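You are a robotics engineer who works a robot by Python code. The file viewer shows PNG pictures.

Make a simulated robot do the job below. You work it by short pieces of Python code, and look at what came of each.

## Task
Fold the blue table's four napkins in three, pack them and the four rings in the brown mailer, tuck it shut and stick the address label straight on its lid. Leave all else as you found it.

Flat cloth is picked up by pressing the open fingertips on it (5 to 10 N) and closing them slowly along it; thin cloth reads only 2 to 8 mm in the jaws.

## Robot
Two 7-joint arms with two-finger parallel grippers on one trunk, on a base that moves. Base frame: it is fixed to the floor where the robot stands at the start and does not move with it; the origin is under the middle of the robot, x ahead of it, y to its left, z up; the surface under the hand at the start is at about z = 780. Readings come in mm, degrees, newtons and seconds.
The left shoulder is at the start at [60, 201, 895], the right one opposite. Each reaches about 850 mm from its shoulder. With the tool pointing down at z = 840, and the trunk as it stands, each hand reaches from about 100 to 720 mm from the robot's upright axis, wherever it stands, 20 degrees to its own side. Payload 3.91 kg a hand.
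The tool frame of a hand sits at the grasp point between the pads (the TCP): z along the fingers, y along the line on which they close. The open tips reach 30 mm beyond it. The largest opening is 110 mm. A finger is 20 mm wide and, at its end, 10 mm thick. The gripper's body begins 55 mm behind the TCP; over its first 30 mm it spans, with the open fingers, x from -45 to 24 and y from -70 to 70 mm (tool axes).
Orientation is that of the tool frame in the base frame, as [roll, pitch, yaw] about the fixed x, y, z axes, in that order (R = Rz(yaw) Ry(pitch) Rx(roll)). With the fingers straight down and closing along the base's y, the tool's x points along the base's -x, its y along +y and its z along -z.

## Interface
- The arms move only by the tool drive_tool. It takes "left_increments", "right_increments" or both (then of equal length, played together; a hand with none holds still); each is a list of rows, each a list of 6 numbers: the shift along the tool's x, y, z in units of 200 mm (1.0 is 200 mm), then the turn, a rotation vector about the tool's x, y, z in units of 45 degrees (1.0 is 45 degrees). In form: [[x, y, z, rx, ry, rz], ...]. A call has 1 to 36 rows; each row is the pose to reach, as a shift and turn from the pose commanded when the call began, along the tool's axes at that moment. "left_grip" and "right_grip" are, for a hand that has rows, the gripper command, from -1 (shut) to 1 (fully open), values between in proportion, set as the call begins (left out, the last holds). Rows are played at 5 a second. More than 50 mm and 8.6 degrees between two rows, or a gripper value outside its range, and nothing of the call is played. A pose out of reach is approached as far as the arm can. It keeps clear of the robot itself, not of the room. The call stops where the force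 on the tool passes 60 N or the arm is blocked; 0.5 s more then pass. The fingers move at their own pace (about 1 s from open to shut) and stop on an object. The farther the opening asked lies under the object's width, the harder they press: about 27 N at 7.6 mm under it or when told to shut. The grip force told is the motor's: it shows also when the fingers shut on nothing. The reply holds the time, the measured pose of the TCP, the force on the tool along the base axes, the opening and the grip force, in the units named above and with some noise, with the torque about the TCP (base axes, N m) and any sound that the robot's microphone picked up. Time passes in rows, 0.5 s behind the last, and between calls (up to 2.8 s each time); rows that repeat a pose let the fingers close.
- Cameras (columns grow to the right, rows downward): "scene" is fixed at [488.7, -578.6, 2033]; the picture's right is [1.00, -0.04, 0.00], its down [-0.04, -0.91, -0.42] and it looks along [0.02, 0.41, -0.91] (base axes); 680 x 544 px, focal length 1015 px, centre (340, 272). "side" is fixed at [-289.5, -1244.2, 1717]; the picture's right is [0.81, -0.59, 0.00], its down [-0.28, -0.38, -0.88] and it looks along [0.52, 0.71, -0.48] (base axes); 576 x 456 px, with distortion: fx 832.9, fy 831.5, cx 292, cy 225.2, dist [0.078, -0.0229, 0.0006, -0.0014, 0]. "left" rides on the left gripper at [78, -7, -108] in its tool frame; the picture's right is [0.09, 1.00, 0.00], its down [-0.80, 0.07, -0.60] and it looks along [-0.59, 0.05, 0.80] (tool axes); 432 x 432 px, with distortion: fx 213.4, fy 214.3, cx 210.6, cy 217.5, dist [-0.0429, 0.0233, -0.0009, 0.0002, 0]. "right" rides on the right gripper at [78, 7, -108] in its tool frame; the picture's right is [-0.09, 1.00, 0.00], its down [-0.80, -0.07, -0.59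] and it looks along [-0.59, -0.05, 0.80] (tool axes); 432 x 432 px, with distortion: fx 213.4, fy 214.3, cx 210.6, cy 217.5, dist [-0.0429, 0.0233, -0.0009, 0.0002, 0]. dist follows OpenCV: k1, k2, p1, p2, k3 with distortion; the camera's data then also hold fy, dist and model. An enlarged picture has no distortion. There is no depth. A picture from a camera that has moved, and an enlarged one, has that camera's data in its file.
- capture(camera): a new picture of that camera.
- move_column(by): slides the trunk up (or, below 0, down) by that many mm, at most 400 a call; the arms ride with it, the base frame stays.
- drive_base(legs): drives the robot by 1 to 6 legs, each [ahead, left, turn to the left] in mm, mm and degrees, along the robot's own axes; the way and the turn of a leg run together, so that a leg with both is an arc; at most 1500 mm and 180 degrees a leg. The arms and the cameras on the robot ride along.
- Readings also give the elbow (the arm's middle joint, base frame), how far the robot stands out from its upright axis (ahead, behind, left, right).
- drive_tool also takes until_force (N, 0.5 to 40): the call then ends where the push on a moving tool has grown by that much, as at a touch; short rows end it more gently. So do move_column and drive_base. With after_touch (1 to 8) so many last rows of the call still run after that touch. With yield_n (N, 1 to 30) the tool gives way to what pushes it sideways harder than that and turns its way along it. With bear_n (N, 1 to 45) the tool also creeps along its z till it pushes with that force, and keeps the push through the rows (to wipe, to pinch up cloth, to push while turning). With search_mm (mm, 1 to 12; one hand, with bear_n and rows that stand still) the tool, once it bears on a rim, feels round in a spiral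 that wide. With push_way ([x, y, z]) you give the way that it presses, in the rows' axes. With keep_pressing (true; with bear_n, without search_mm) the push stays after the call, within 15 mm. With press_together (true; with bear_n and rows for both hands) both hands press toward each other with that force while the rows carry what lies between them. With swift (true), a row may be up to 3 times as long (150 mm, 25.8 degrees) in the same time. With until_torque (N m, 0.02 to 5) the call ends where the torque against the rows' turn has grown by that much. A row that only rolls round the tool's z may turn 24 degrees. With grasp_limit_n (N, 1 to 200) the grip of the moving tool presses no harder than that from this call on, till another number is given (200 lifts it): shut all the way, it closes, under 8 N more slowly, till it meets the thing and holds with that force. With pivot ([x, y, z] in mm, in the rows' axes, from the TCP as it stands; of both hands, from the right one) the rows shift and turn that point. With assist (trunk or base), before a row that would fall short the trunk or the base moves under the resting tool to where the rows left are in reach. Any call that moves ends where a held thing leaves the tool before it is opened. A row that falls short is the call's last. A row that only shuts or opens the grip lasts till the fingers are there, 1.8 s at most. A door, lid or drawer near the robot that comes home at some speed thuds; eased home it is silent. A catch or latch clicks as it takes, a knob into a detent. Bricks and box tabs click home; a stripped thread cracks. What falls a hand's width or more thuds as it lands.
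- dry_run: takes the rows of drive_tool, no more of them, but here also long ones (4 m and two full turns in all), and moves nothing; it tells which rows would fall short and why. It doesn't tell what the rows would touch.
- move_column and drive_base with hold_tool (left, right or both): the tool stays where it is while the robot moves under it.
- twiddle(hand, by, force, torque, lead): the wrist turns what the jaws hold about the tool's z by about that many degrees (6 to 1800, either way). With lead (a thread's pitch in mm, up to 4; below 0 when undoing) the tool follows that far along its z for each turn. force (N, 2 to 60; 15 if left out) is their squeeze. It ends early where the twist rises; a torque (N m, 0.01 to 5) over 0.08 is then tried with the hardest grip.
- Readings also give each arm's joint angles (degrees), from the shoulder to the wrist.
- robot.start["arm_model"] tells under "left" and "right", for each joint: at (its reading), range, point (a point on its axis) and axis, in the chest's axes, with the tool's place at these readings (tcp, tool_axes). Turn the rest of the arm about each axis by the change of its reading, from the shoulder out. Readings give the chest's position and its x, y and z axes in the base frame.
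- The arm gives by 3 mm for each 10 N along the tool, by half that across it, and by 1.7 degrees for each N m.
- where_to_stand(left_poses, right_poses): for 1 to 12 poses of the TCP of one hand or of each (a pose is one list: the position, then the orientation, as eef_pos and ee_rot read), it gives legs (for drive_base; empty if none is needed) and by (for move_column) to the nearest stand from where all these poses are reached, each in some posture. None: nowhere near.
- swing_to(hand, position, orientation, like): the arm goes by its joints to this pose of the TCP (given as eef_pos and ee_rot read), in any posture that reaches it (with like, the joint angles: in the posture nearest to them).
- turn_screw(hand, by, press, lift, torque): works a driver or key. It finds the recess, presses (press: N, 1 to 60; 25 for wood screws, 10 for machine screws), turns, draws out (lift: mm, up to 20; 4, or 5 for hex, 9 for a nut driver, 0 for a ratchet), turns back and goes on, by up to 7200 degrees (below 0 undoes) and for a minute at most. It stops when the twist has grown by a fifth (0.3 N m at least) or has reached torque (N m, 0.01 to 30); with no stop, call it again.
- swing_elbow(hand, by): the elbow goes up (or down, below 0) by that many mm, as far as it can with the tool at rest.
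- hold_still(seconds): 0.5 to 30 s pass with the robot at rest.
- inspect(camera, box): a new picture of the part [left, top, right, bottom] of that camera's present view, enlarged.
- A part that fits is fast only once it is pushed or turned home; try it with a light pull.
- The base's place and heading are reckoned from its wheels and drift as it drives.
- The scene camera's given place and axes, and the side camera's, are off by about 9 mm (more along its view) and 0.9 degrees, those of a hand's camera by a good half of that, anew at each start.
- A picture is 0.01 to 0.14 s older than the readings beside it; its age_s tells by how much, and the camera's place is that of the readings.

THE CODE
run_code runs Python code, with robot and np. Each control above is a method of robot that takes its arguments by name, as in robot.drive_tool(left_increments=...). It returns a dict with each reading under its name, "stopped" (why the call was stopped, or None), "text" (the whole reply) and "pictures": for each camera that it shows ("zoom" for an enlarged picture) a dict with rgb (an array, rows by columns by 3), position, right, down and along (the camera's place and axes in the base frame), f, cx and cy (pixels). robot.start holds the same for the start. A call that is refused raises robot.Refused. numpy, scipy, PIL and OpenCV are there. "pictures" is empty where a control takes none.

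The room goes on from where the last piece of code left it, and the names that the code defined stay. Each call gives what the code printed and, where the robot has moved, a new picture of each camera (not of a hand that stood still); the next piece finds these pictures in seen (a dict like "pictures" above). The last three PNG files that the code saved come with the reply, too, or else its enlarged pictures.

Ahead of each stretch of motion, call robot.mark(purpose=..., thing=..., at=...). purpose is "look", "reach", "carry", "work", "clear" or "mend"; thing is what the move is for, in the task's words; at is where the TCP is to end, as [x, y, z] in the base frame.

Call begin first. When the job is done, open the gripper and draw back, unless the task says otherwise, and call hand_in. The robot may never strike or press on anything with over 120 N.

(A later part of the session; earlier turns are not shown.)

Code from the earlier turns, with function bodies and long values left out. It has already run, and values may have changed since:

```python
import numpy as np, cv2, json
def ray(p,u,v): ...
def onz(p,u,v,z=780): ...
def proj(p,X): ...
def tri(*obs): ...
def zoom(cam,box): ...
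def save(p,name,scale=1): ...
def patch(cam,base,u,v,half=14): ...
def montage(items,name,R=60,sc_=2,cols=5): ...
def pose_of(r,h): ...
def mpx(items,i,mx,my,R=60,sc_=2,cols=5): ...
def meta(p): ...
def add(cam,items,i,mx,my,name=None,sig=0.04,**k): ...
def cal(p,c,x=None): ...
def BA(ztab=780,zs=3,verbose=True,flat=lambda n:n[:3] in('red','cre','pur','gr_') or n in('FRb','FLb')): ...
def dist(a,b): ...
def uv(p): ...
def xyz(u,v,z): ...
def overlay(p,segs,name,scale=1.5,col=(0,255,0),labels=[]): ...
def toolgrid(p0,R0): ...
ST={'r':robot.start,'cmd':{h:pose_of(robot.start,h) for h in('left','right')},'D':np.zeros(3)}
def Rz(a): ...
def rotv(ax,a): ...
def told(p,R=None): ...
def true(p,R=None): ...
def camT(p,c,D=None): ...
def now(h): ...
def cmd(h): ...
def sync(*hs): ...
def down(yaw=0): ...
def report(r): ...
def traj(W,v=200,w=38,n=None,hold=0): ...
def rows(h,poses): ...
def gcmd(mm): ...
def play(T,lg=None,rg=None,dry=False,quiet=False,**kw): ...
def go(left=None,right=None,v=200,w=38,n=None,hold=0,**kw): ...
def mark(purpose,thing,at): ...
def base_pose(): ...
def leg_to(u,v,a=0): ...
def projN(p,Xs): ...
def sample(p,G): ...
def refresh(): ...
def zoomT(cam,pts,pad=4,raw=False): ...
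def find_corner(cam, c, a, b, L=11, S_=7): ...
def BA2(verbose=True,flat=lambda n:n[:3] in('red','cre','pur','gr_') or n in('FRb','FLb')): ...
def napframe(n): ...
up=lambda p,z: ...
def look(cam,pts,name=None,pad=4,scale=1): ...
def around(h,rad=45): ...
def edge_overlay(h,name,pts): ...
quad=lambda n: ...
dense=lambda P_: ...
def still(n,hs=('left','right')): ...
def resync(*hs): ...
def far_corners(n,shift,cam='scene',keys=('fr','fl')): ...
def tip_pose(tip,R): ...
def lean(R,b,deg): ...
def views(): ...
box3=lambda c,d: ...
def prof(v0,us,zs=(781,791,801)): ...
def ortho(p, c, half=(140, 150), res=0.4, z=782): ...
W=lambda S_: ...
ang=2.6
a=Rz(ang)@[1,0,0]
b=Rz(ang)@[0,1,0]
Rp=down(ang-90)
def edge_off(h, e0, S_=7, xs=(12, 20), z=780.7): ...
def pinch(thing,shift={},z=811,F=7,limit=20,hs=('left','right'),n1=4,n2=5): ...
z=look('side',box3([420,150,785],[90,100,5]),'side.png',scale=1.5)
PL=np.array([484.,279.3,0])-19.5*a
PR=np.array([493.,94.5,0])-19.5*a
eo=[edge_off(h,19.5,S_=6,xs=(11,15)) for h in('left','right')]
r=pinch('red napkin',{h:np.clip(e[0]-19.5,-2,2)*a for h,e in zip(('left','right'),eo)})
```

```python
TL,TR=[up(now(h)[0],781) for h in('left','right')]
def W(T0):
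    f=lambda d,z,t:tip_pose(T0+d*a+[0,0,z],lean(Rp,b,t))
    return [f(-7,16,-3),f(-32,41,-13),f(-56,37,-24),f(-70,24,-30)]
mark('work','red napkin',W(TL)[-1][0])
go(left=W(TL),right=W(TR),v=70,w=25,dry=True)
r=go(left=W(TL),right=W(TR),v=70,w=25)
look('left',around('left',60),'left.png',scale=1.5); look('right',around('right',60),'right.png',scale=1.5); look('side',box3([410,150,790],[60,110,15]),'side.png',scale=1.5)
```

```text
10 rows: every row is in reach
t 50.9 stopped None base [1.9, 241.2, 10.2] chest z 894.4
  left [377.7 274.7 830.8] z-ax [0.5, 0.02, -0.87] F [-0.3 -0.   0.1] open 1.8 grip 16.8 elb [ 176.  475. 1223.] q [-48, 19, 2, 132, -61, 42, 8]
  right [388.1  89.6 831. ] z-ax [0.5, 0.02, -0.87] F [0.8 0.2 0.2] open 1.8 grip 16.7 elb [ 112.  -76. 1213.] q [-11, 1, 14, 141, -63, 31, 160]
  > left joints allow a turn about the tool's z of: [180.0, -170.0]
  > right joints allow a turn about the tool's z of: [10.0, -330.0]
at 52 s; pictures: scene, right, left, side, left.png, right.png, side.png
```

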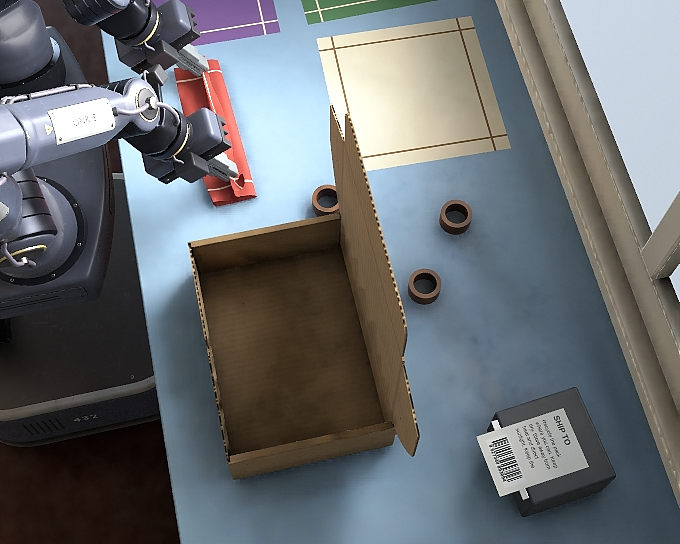

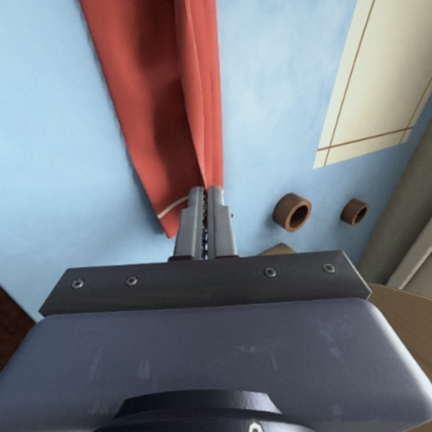

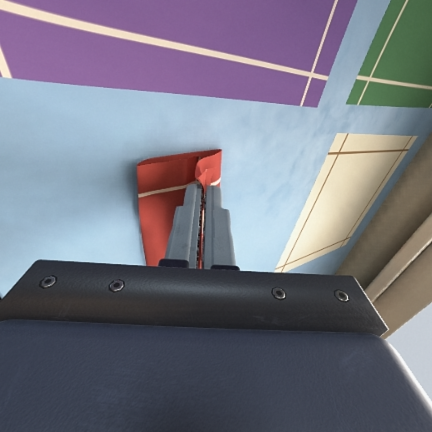

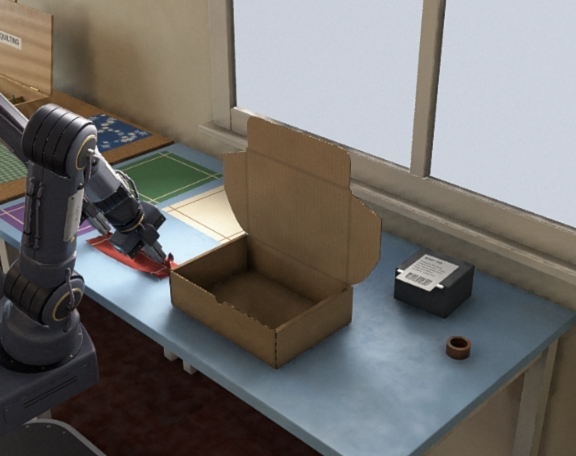

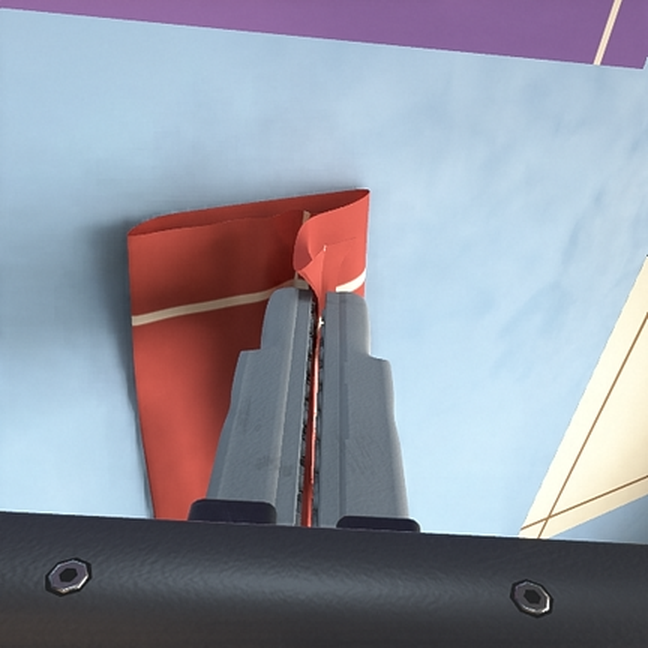

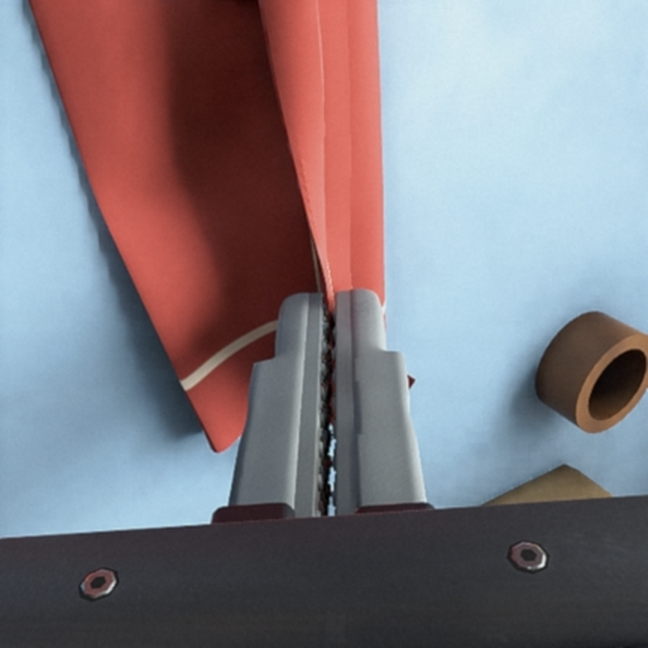

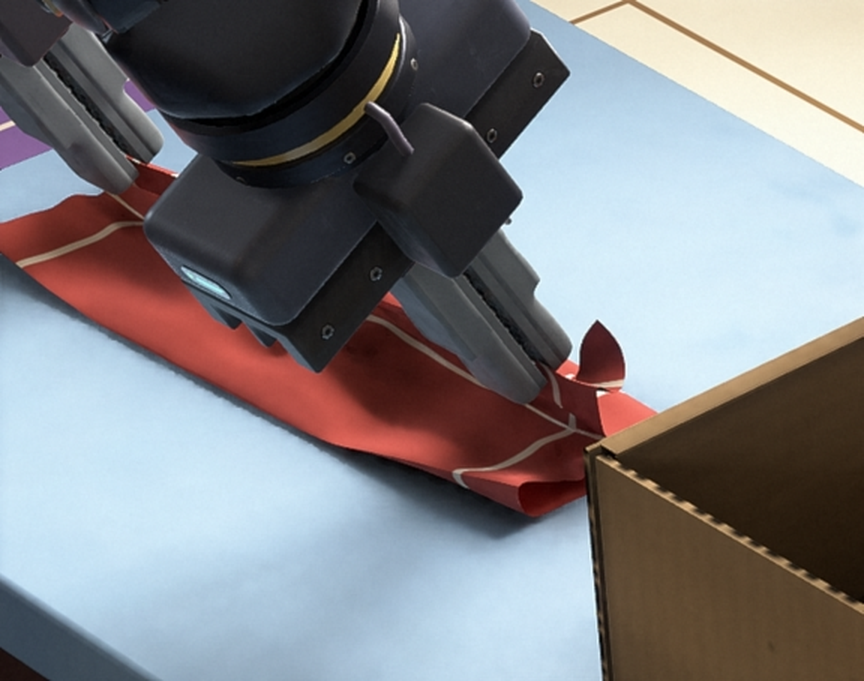

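```python
z=look('scene',box3([400,180,782],[90,140,1])); ortho(z,[400,180],(90,140),.3,z=783).save('scene.png')
z=look('left',box3([385,295,785],[60,15,5])); 
ang_=ang; s=[[np.array([u,301.+(u-400)*.045,781]),np.array([u,301.+(u-400)*.045,801])] for u in range(330,440,10)]; overlay(z,s,'left.png',2,labels=[(str(int(q[0][0])),q[0]) for q in s])
look('scene',box3([395,60,790],[50,15,12]),'s2.png',scale=1.3)
```

```text
at 52 s; pictures: scene.png, left.png, s2.png
```

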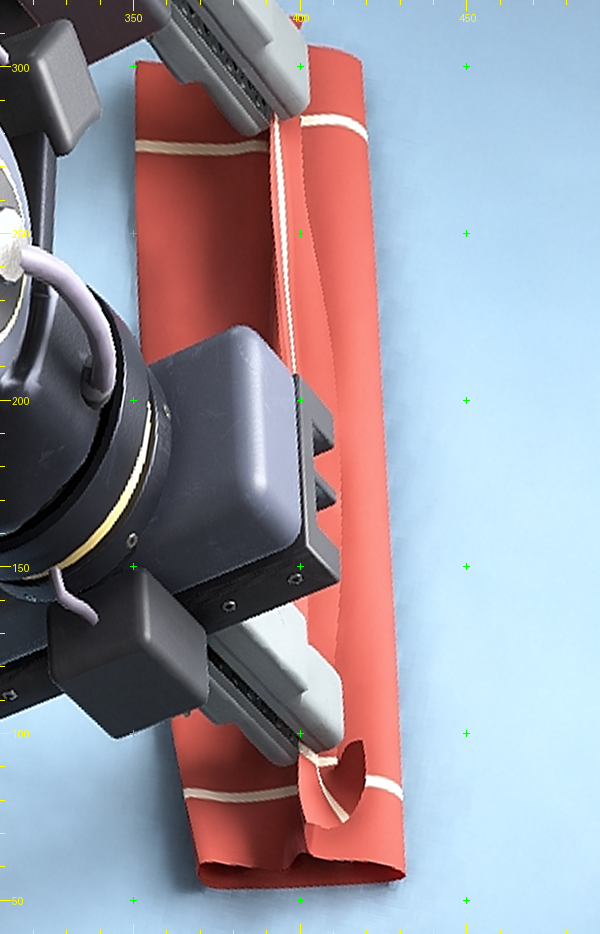

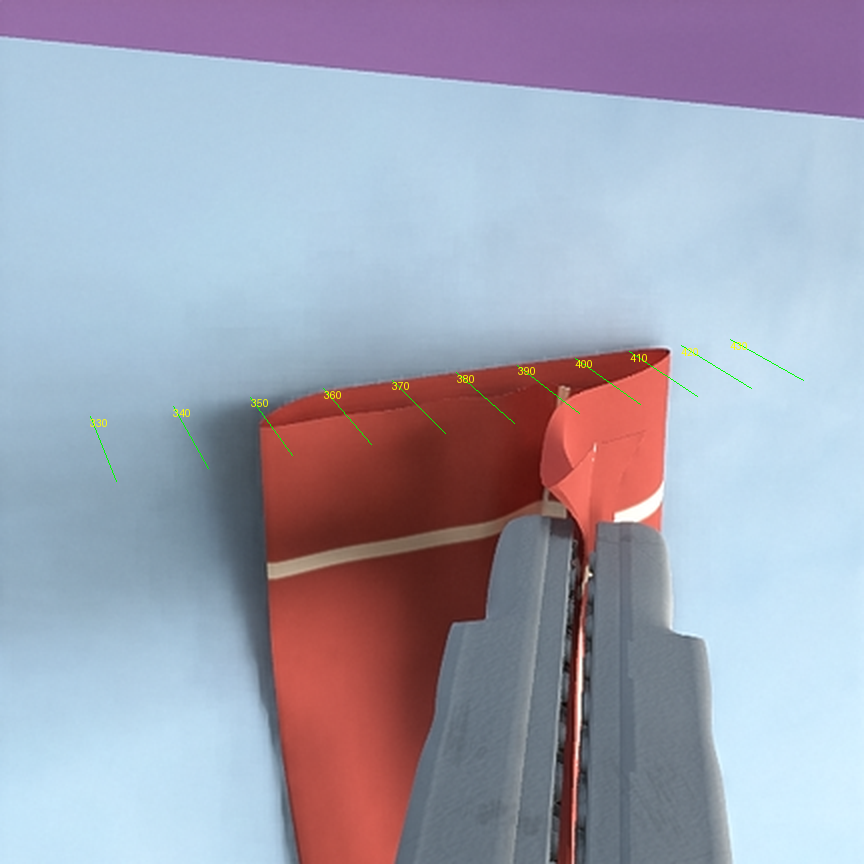

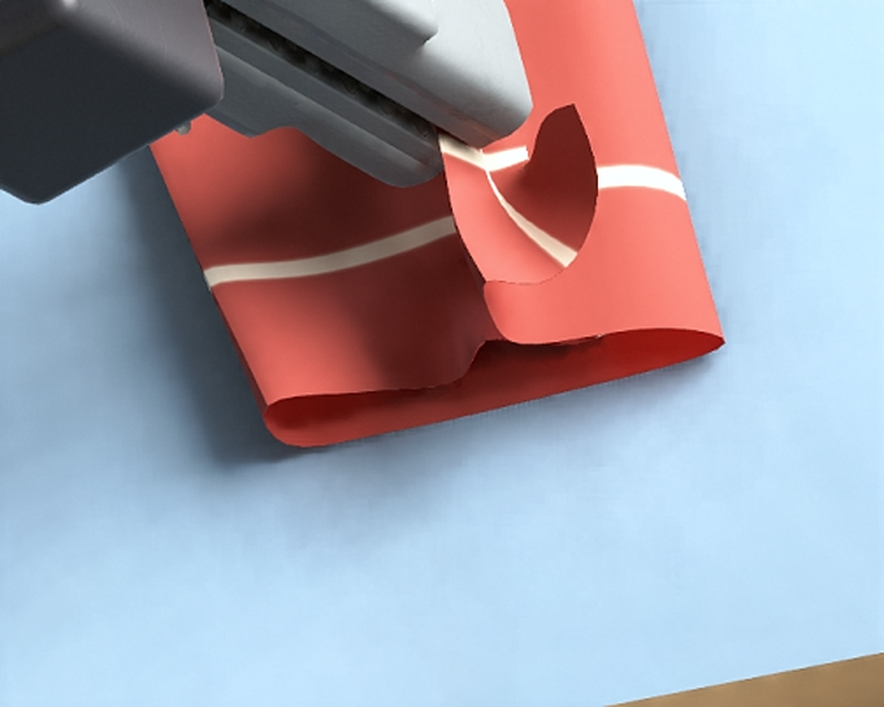

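```python
def tipnow(h): p,R=cmd(h); return p+30*R[:,2]
W=lambda h:[tip_pose(tipnow(h)+[0,0,5],cmd(h)[1]),tip_pose(tipnow(h)+[0,0,10]-2*a,lean(Rp,b,-26)),tip_pose(tipnow(h)+[0,0,20]+10*a,lean(Rp,b,0))]
mark('clear','red napkin',W('left')[-1][0])
r=go(left=W('left'),right=W('right'),v=25,w=35,lg=30,rg=30)
look('left',around('left',70),'left.png',scale=1.5); look('scene',box3([395,100,790],[50,55,12]),'scene.png',scale=1.3); look('side',box3([400,170,790],[50,130,15]),'side.png',scale=1.5)
```

```text
t 54.2 stopped None base [1.9, 241.2, 10.2] chest z 894.4
  left [403.6 276.3 855. ] z-ax [0.0, -0.0, -1.0] F [-0.   0.3 -0.7] open 29.8 grip 0.2 elb [ 223.  486. 1208.] q [-29, 24, 8, 109, -22, 62, -38]
  right [412.4  90.6 854.5] z-ax [0.0, 0.0, -1.0] F [0.  0.2 0.1] open 29.8 grip 0.1 elb [ 183.  -64. 1207.] q [-8, 14, 13, 115, -25, 62, 121]
  > left joints allow a turn about the tool's z of: [170.0, -280.0]
  > right joints allow a turn about the tool's z of: [50.0, -330.0]
at 54 s; pictures: scene, right, left, side, left.png, scene.png, side.png
```

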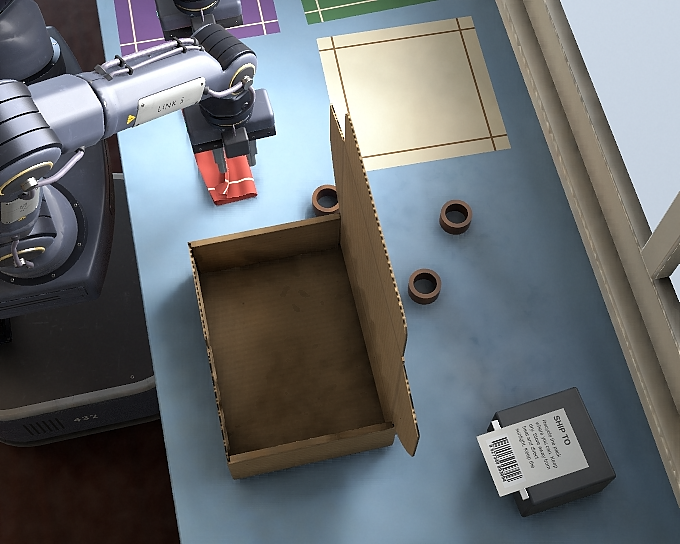

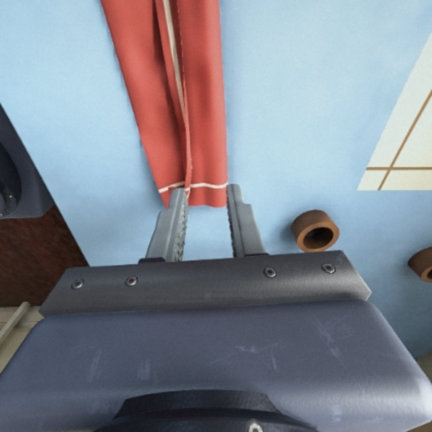

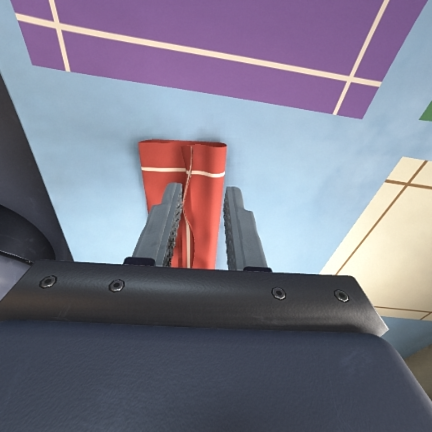

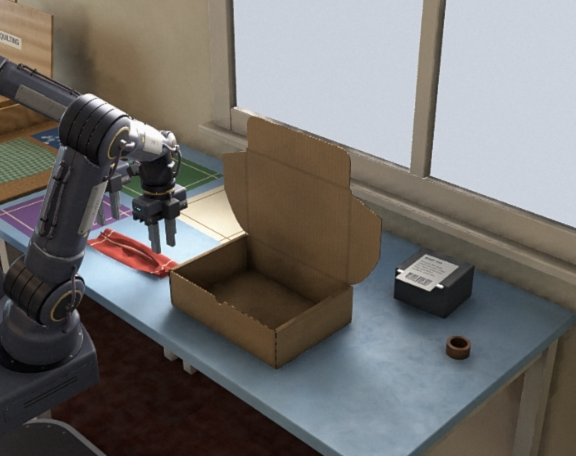

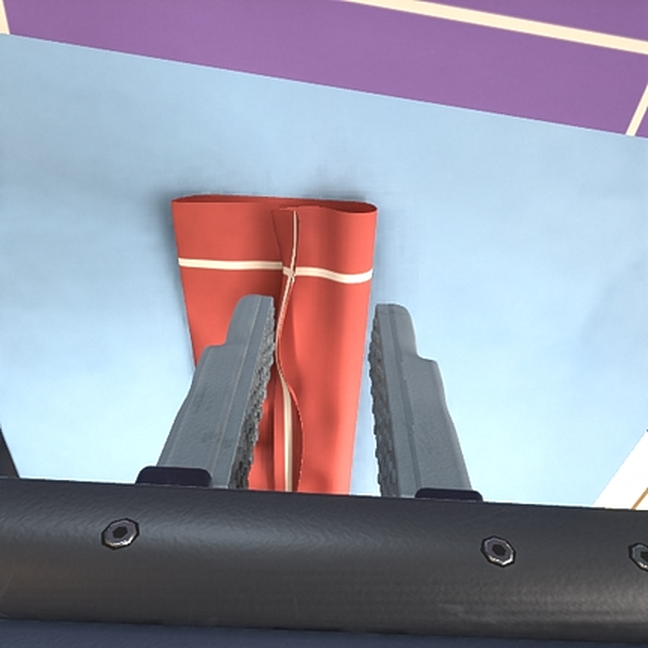

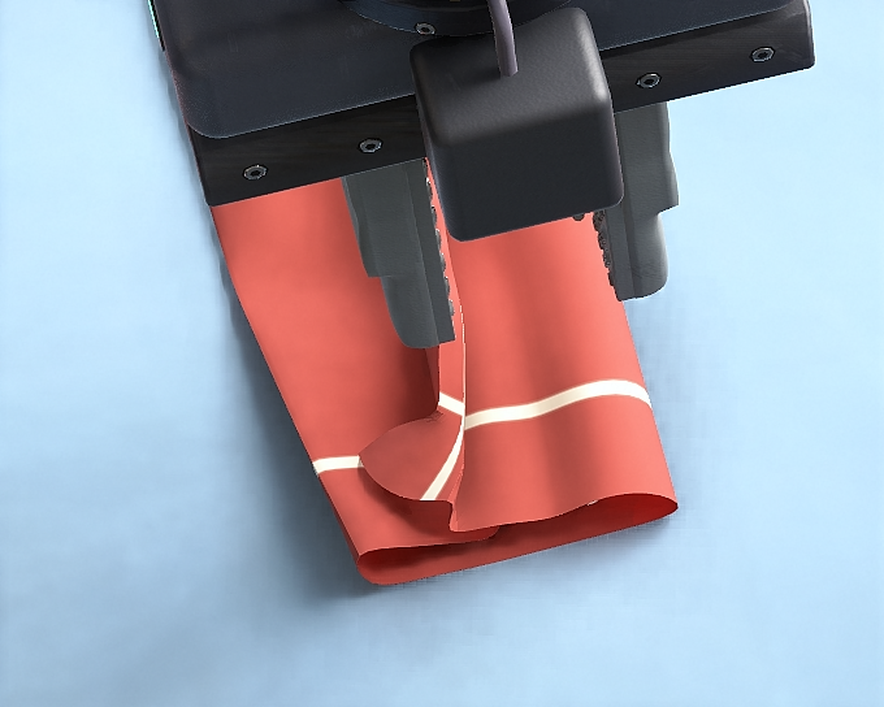

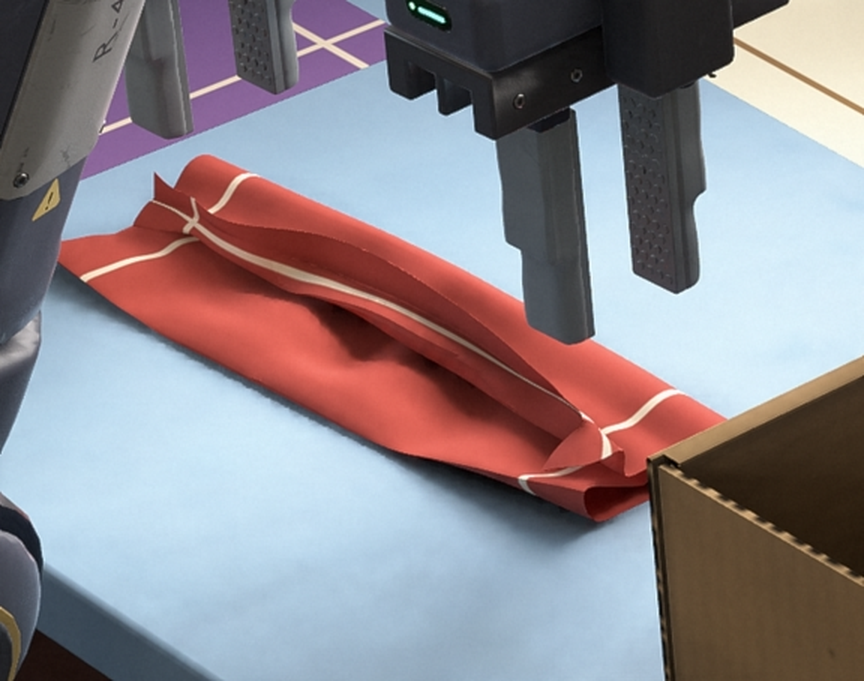

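```python
Rs=lean(Rp,b,1.5)
SL=np.array([410.5,276.,0]); SR=np.array([420.5,92.,0])
mark('work','red napkin',up(SL,813))
W=lambda S_:[tip_pose(up(S_+2*a,812),Rs),tip_pose(up(S_+1*a,798),Rs),tip_pose(up(S_,785),Rs)]
r=go(left=W(SL),right=W(SR),v=50,lg=0,rg=0,quiet=True)
r=play(still(4),bear_n=4,quiet=True); resync()
T={h:[(cmd(h)[0]+d*a,cmd(h)[1]) for d in(-11,-22,-32,-32,-32)] for h in('left','right')}
r=play(T,lg=64,rg=64,bear_n=4); resync()
look('left',around('left',70),'left.png',scale=1.5); look('right',box3([390,150,790],[50,55,12]),'right.png',scale=1.5); look('side',box3([400,170,790],[50,130,15]),'side.png',scale=1.5)
```

```text
t 58.4 stopped None base [1.9, 241.2, 10.2] chest z 894.5
  left [379.6 274.7 812. ] z-ax [-0.02, 0.0, -1.0] F [1.2 0.6 4.4] open 64.1 grip 0.6 elb [ 234.  476. 1205.] q [-30, 26, 7, 116, -23, 54, -34]
  right [388.6  91.1 812.1] z-ax [-0.02, 0.0, -1.0] F [-1.4 -0.3  6.1] open 63.8 grip 0.1 elb [ 193.  -61. 1205.] q [-8, 16, 11, 122, -27, 54, 124]
  > left joints allow a turn about the tool's z of: [180.0, -280.0]
  > right joints allow a turn about the tool's z of: [50.0, -340.0]
at 59 s; pictures: scene, right, left, side, left.png, right.png, side.png
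```

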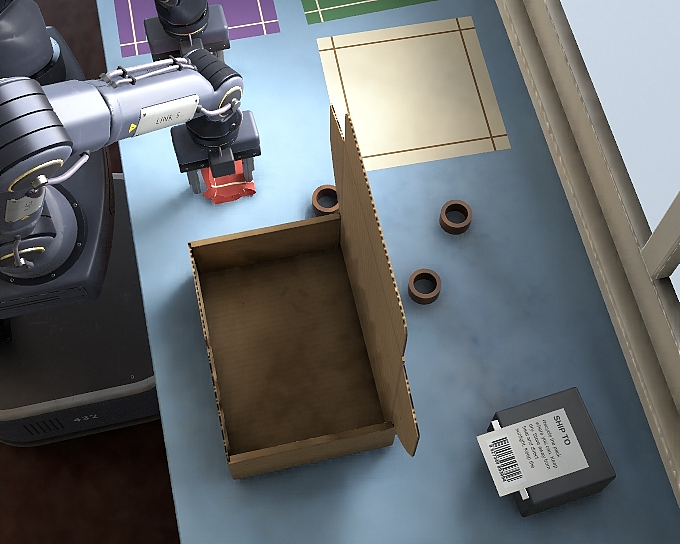

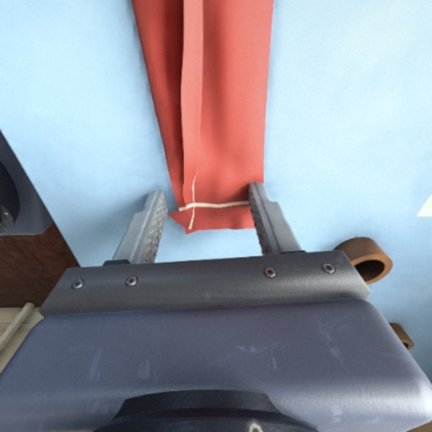

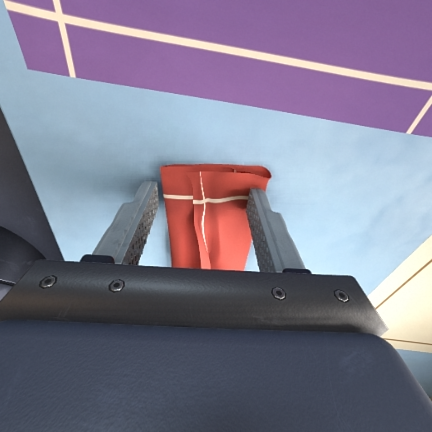

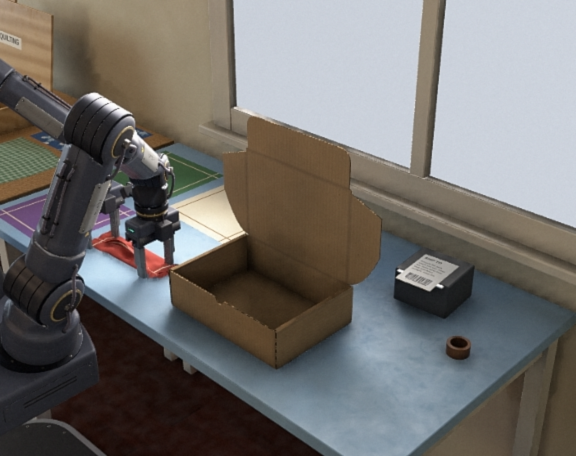

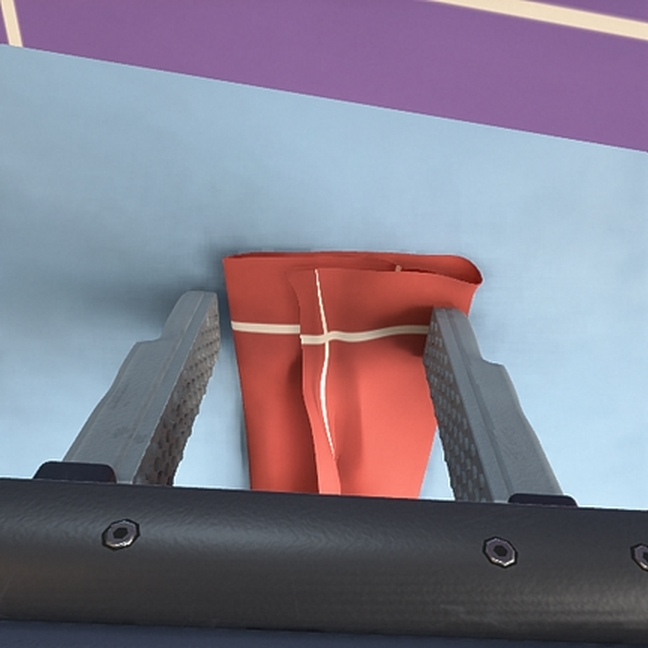

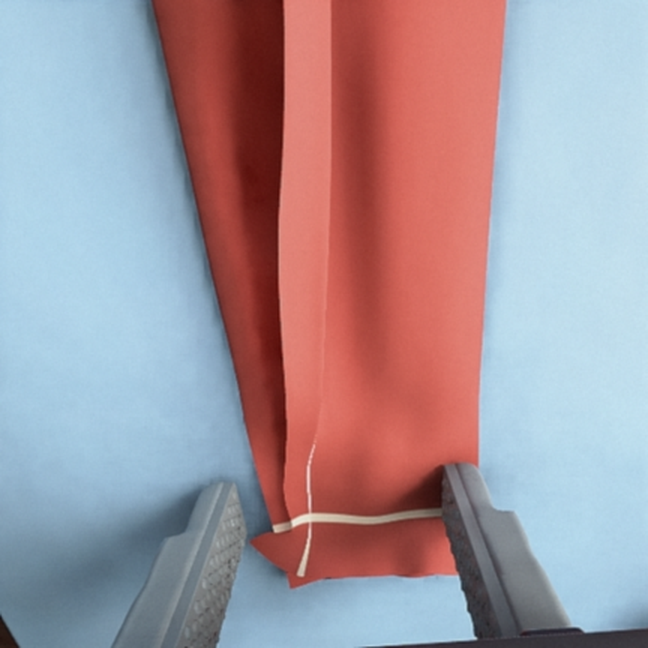

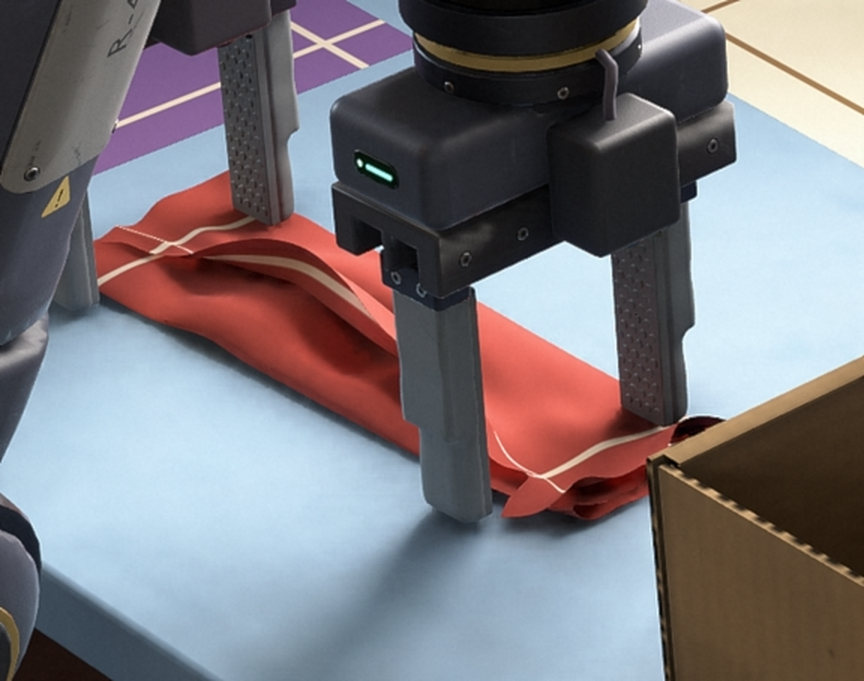

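```python
cc,ca,cb,cang=napframe('cream'); Rc=down(cang-90); print(cang)
CL=cc+81.5*ca+(244.5-26)*cb; CR=cc+81.5*ca+32*cb
Rs=lean(Rp,b,1.0); SM=np.array([416.,184,0])
mark('work','red napkin',up(SM,813))
r=go(left=[tip_pose(up(tipnow('left'),818),Rp)],right=[tip_pose(up(tipnow('right'),818),Rp)],v=150,quiet=True)
r=go(left=[tip_pose([540,300,825],Rc),tip_pose(up(CL,805),Rc),tip_pose(up(CL,786),Rc)],right=[tip_pose([405,130,820],Rs),tip_pose(up(SM+2*a,812),Rs),tip_pose(up(SM,786),Rs)],v=160,lg=36,rg=0,quiet=True)
r=play(still(4,['right']),bear_n=4,quiet=True); resync('right')
T={h:[(cmd(h)[0]+d*a,cmd(h)[1]) for d in(-11,-22,-32,-32,-32)] for h in('right',)}
r=play(T,rg=64,bear_n=4); resync('right')
look('right',box3([390,230,790],[50,75,12]),'right.png',scale=1.5); look('side',box3([400,170,790],[50,130,15]),'side.png',scale=1.5)
z=look('scene',box3([400,180,782],[90,140,1])); ortho(z,[400,180],(90,140),.3,z=783).save('scene.png')
```

```text
-2.1457344479450797
t 64.8 stopped None base [1.9, 241.2, 10.2] chest z 894.5
  left [653.1 281.6 814.6] z-ax [-0.0, -0.0, -1.0] F [ 0.1  0.3 -0.3] open 35.8 grip 0.1 elb [ 381.  422. 1088.] q [-17, 59, 6, 52, -24, 78, -65]
  right [385.4 182.3 812.1] z-ax [-0.01, -0.0, -1.0] F [ 1.  -0.5  4. ] open 64.5 grip 0.1 elb [ 235.  -19. 1201.] q [-21, 24, 13, 117, -27, 55, 140]
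  > right joints allow a turn about the tool's z of: [110.0, -350.0]
at 65 s; pictures: scene, right, left, side, right.png, side.png, scene.png
```

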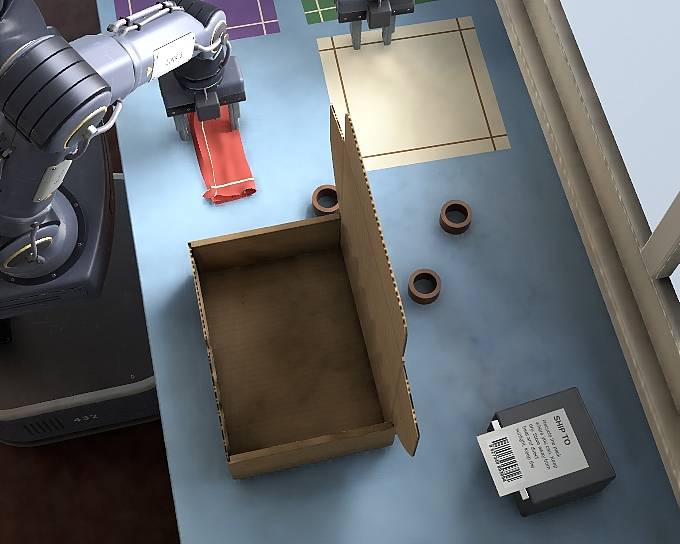

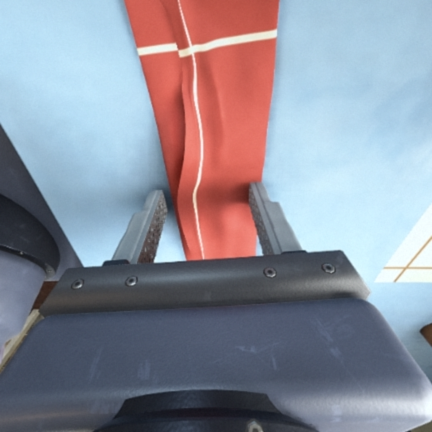

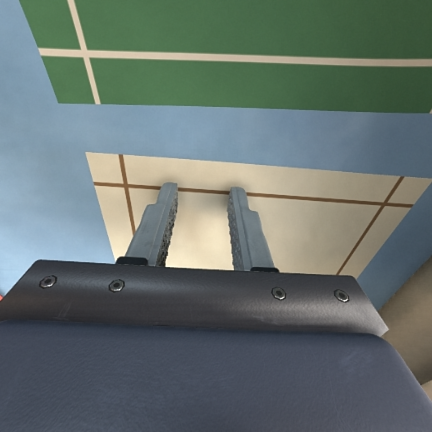

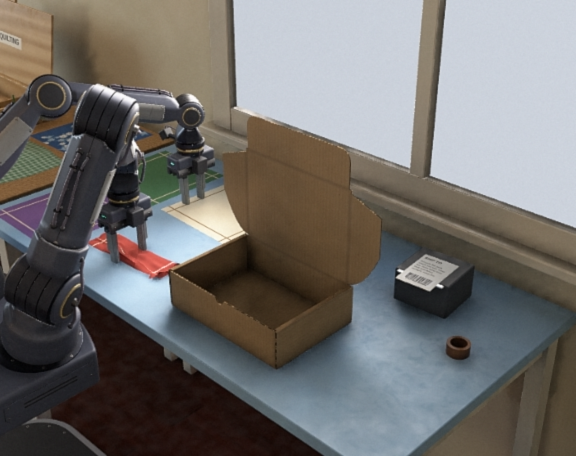

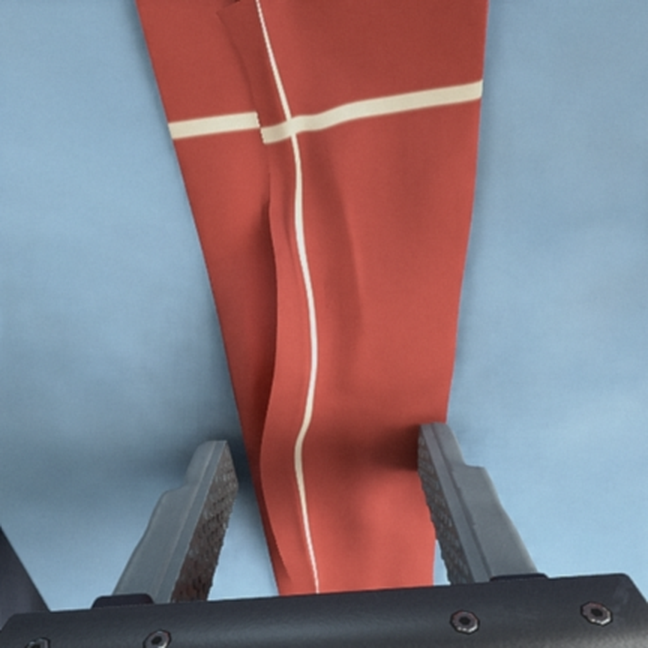

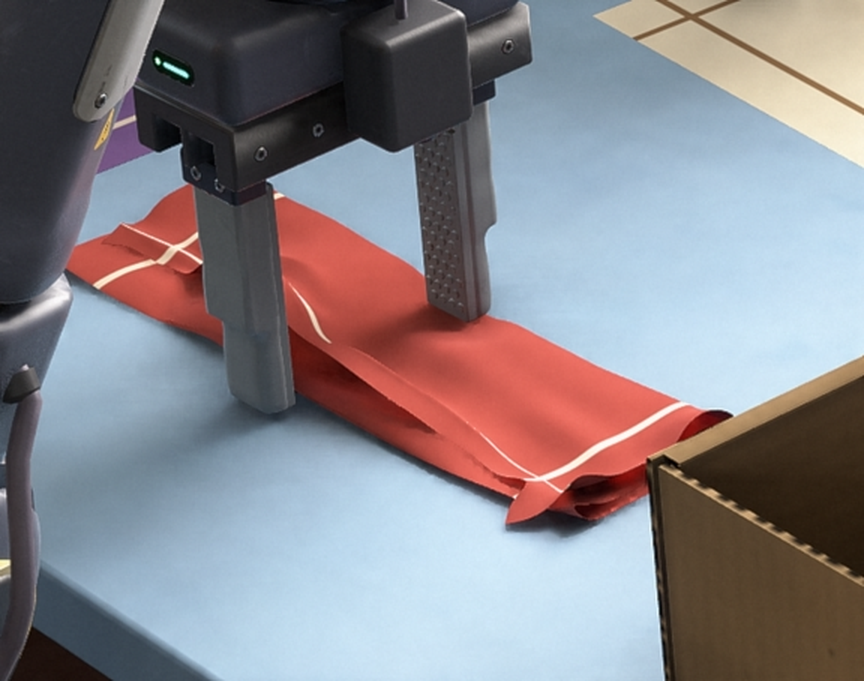

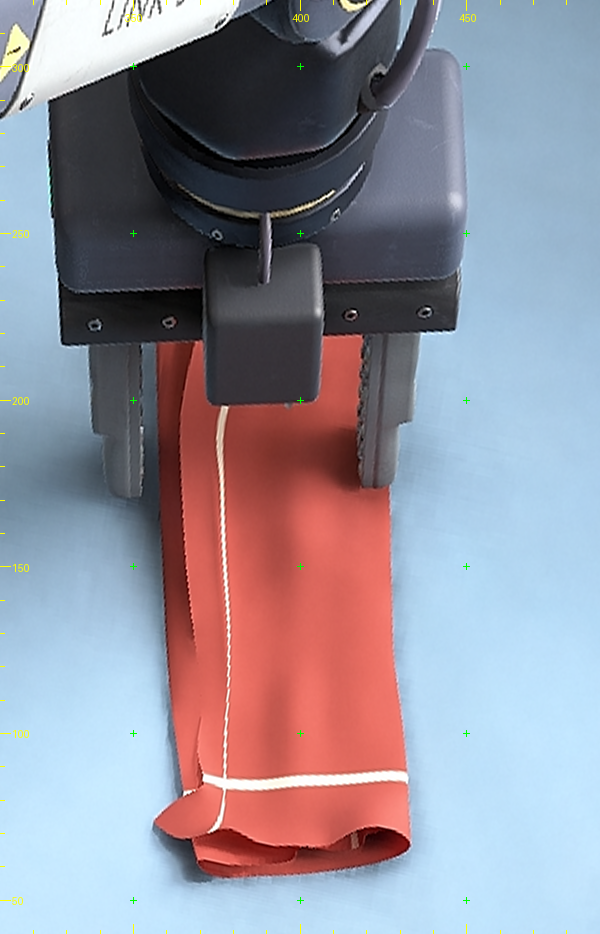

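```python
mark('reach','cream napkin',up(CR,815))
r=go(right=[tip_pose([392,178,815],Rp)],v=150,quiet=True)
r=go(right=[tip_pose([520,115,822],Rc),tip_pose(up(CR-8*ca,802),Rc),tip_pose(up(CR,785),Rc)],v=200,rg=36,quiet=True)
print(now('left')[0]-CL,now('right')[0]-CR)
r=pinch('cream napkin')
look('left',around('left',60),'left.png',scale=1.5); look('right',around('right',60),'right.png',scale=1.5)
z=look('scene',box3([690,180,782],[140,140,1])); ortho(z,[690,180],(140,140),.35,z=781).save('scene.png')
```

```text
[-0.7  0.3 34.3] [-0.3 -0.5 35.1]
t 72.9 stopped None base [1.9, 241.2, 10.2] chest z 895.2
  left [653.4 281.  811.1] z-ax [0.0, -0.0, -1.0] F [-0.3  0.6  6.6] open 1.8 grip 16.5 elb [ 381.  422. 1088.] q [-17, 59, 6, 53, -24, 77, -65]
  right [646.   94.6 811.2] z-ax [0.01, 0.0, -1.0] F [0.1 0.7 7.6] open 1.8 grip 16.2 elb [ 363.   -8. 1108.] q [-6, 50, 7, 63, -26, 73, 112]
  > left joints allow a turn about the tool's z of: [120.0, -260.0]
  > right joints allow a turn about the tool's z of: [100.0, -300.0]
at 73 s; pictures: scene, right, left, side, left.png, right.png, scene.png
```

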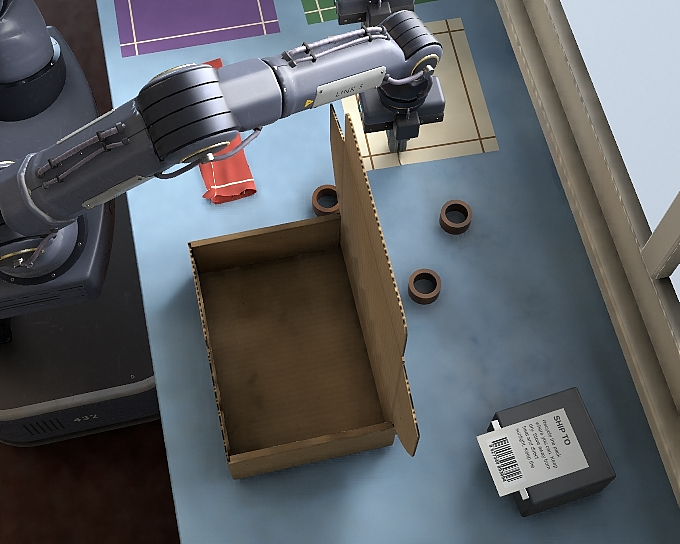

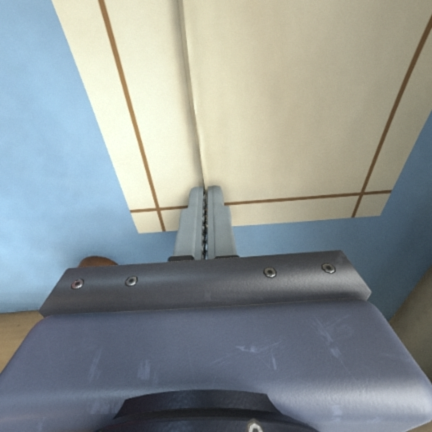

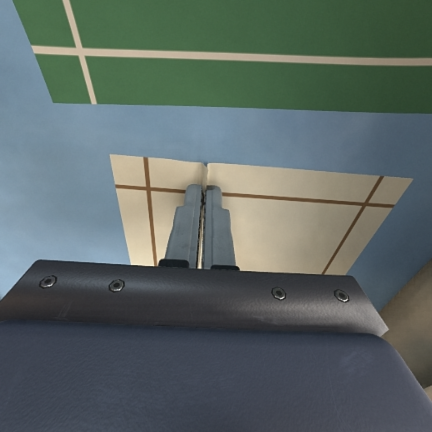

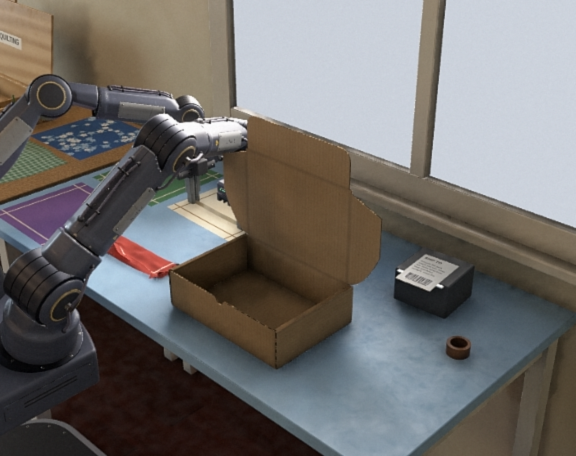

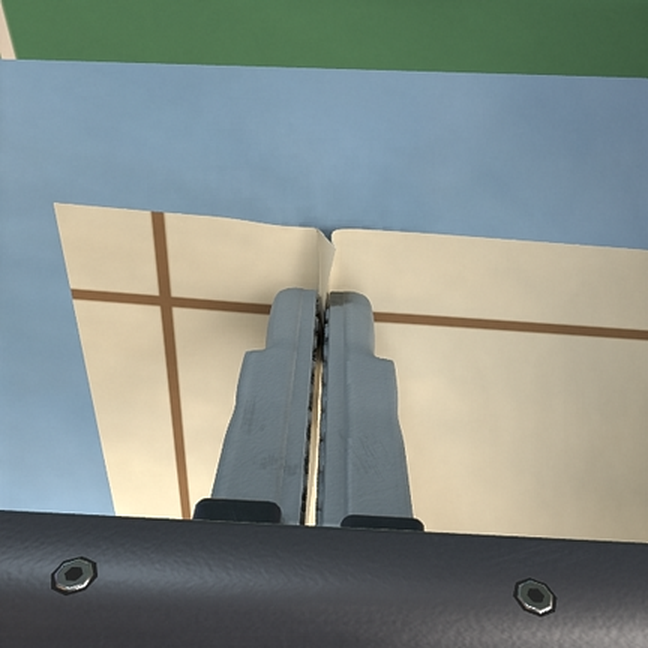

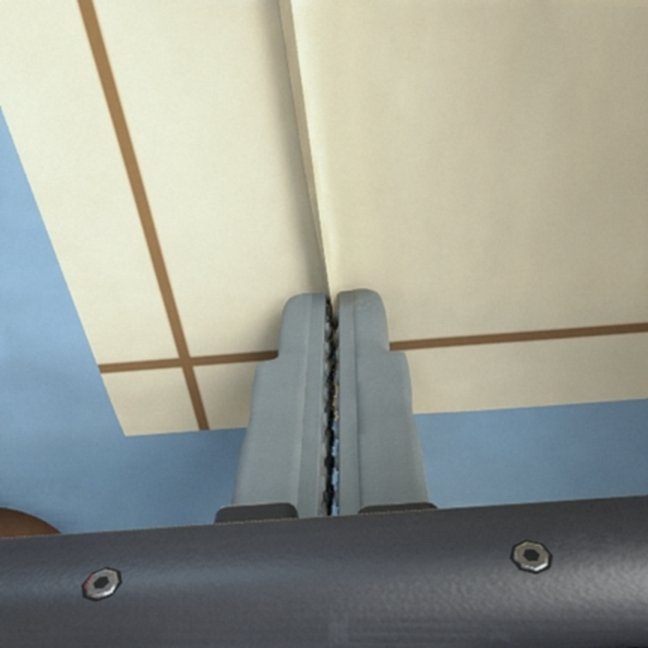

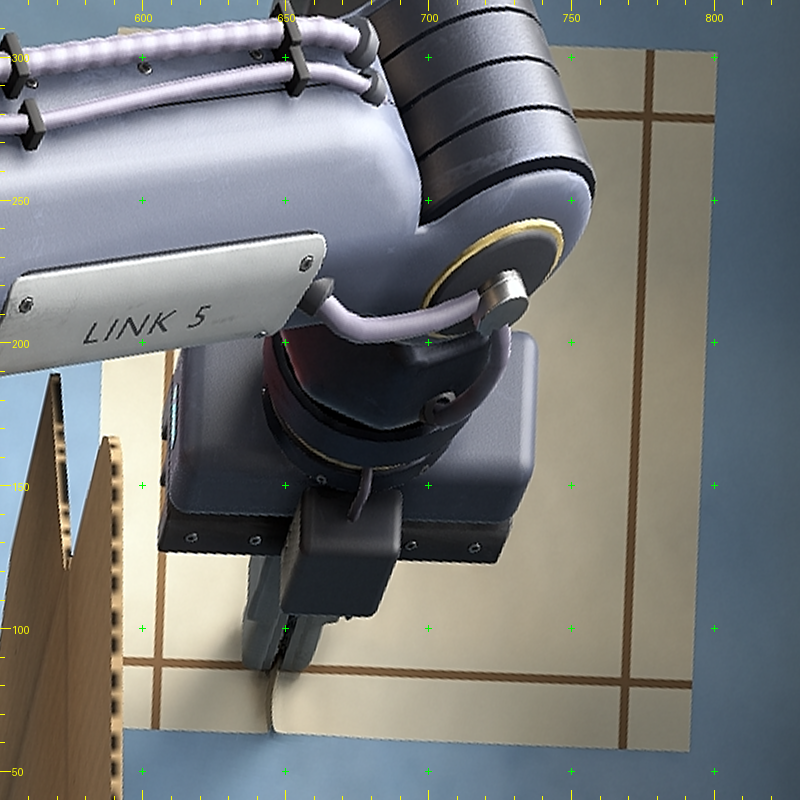

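```python
TL,TR=[up(now(h)[0],781) for h in('left','right')]
def W(T0):
    f=lambda d,z,t:tip_pose(T0+d*ca+[0,0,z],lean(Rc,cb,t))
    return [f(-12,68,0),f(-80,132,0),f(-150,160,0)]
mark('work','cream napkin',W(TL)[-1][0])
r=go(left=W(TL),right=W(TR),v=120)
look('left',box3([500,300,860],[70,10,85]),'left.png',scale=1.5); look('scene',box3([500,70,860],[70,30,85]),'scene.png',scale=1.3); look('side',box3([500,180,860],[50,130,85]),'side.png',scale=1.5)
```

```text
t 75.7 stopped None base [1.9, 241.2, 10.2] chest z 895.2
  left [502.1 286.8 969.8] z-ax [0.0, -0.0, -1.0] F [ 0.   0.2 -0.3] open 1.8 grip 17.0 elb [ 252.  476. 1197.] q [-26, 29, 9, 77, -21, 86, -55]
  right [495.2 100.4 969.7] z-ax [0.0, 0.0, -1.0] F [ 0.2 -0.  -0.2] open 1.8 grip 16.4 elb [ 215.  -41. 1204.] q [-16, 20, 8, 84, -21, 84, 119]
  > left joints allow a turn about the tool's z of: [130.0, -280.0]
  > right joints allow a turn about the tool's z of: [60.0, -320.0]
at 77 s; pictures: scene, right, left, side, left.png, scene.png, side.png
```

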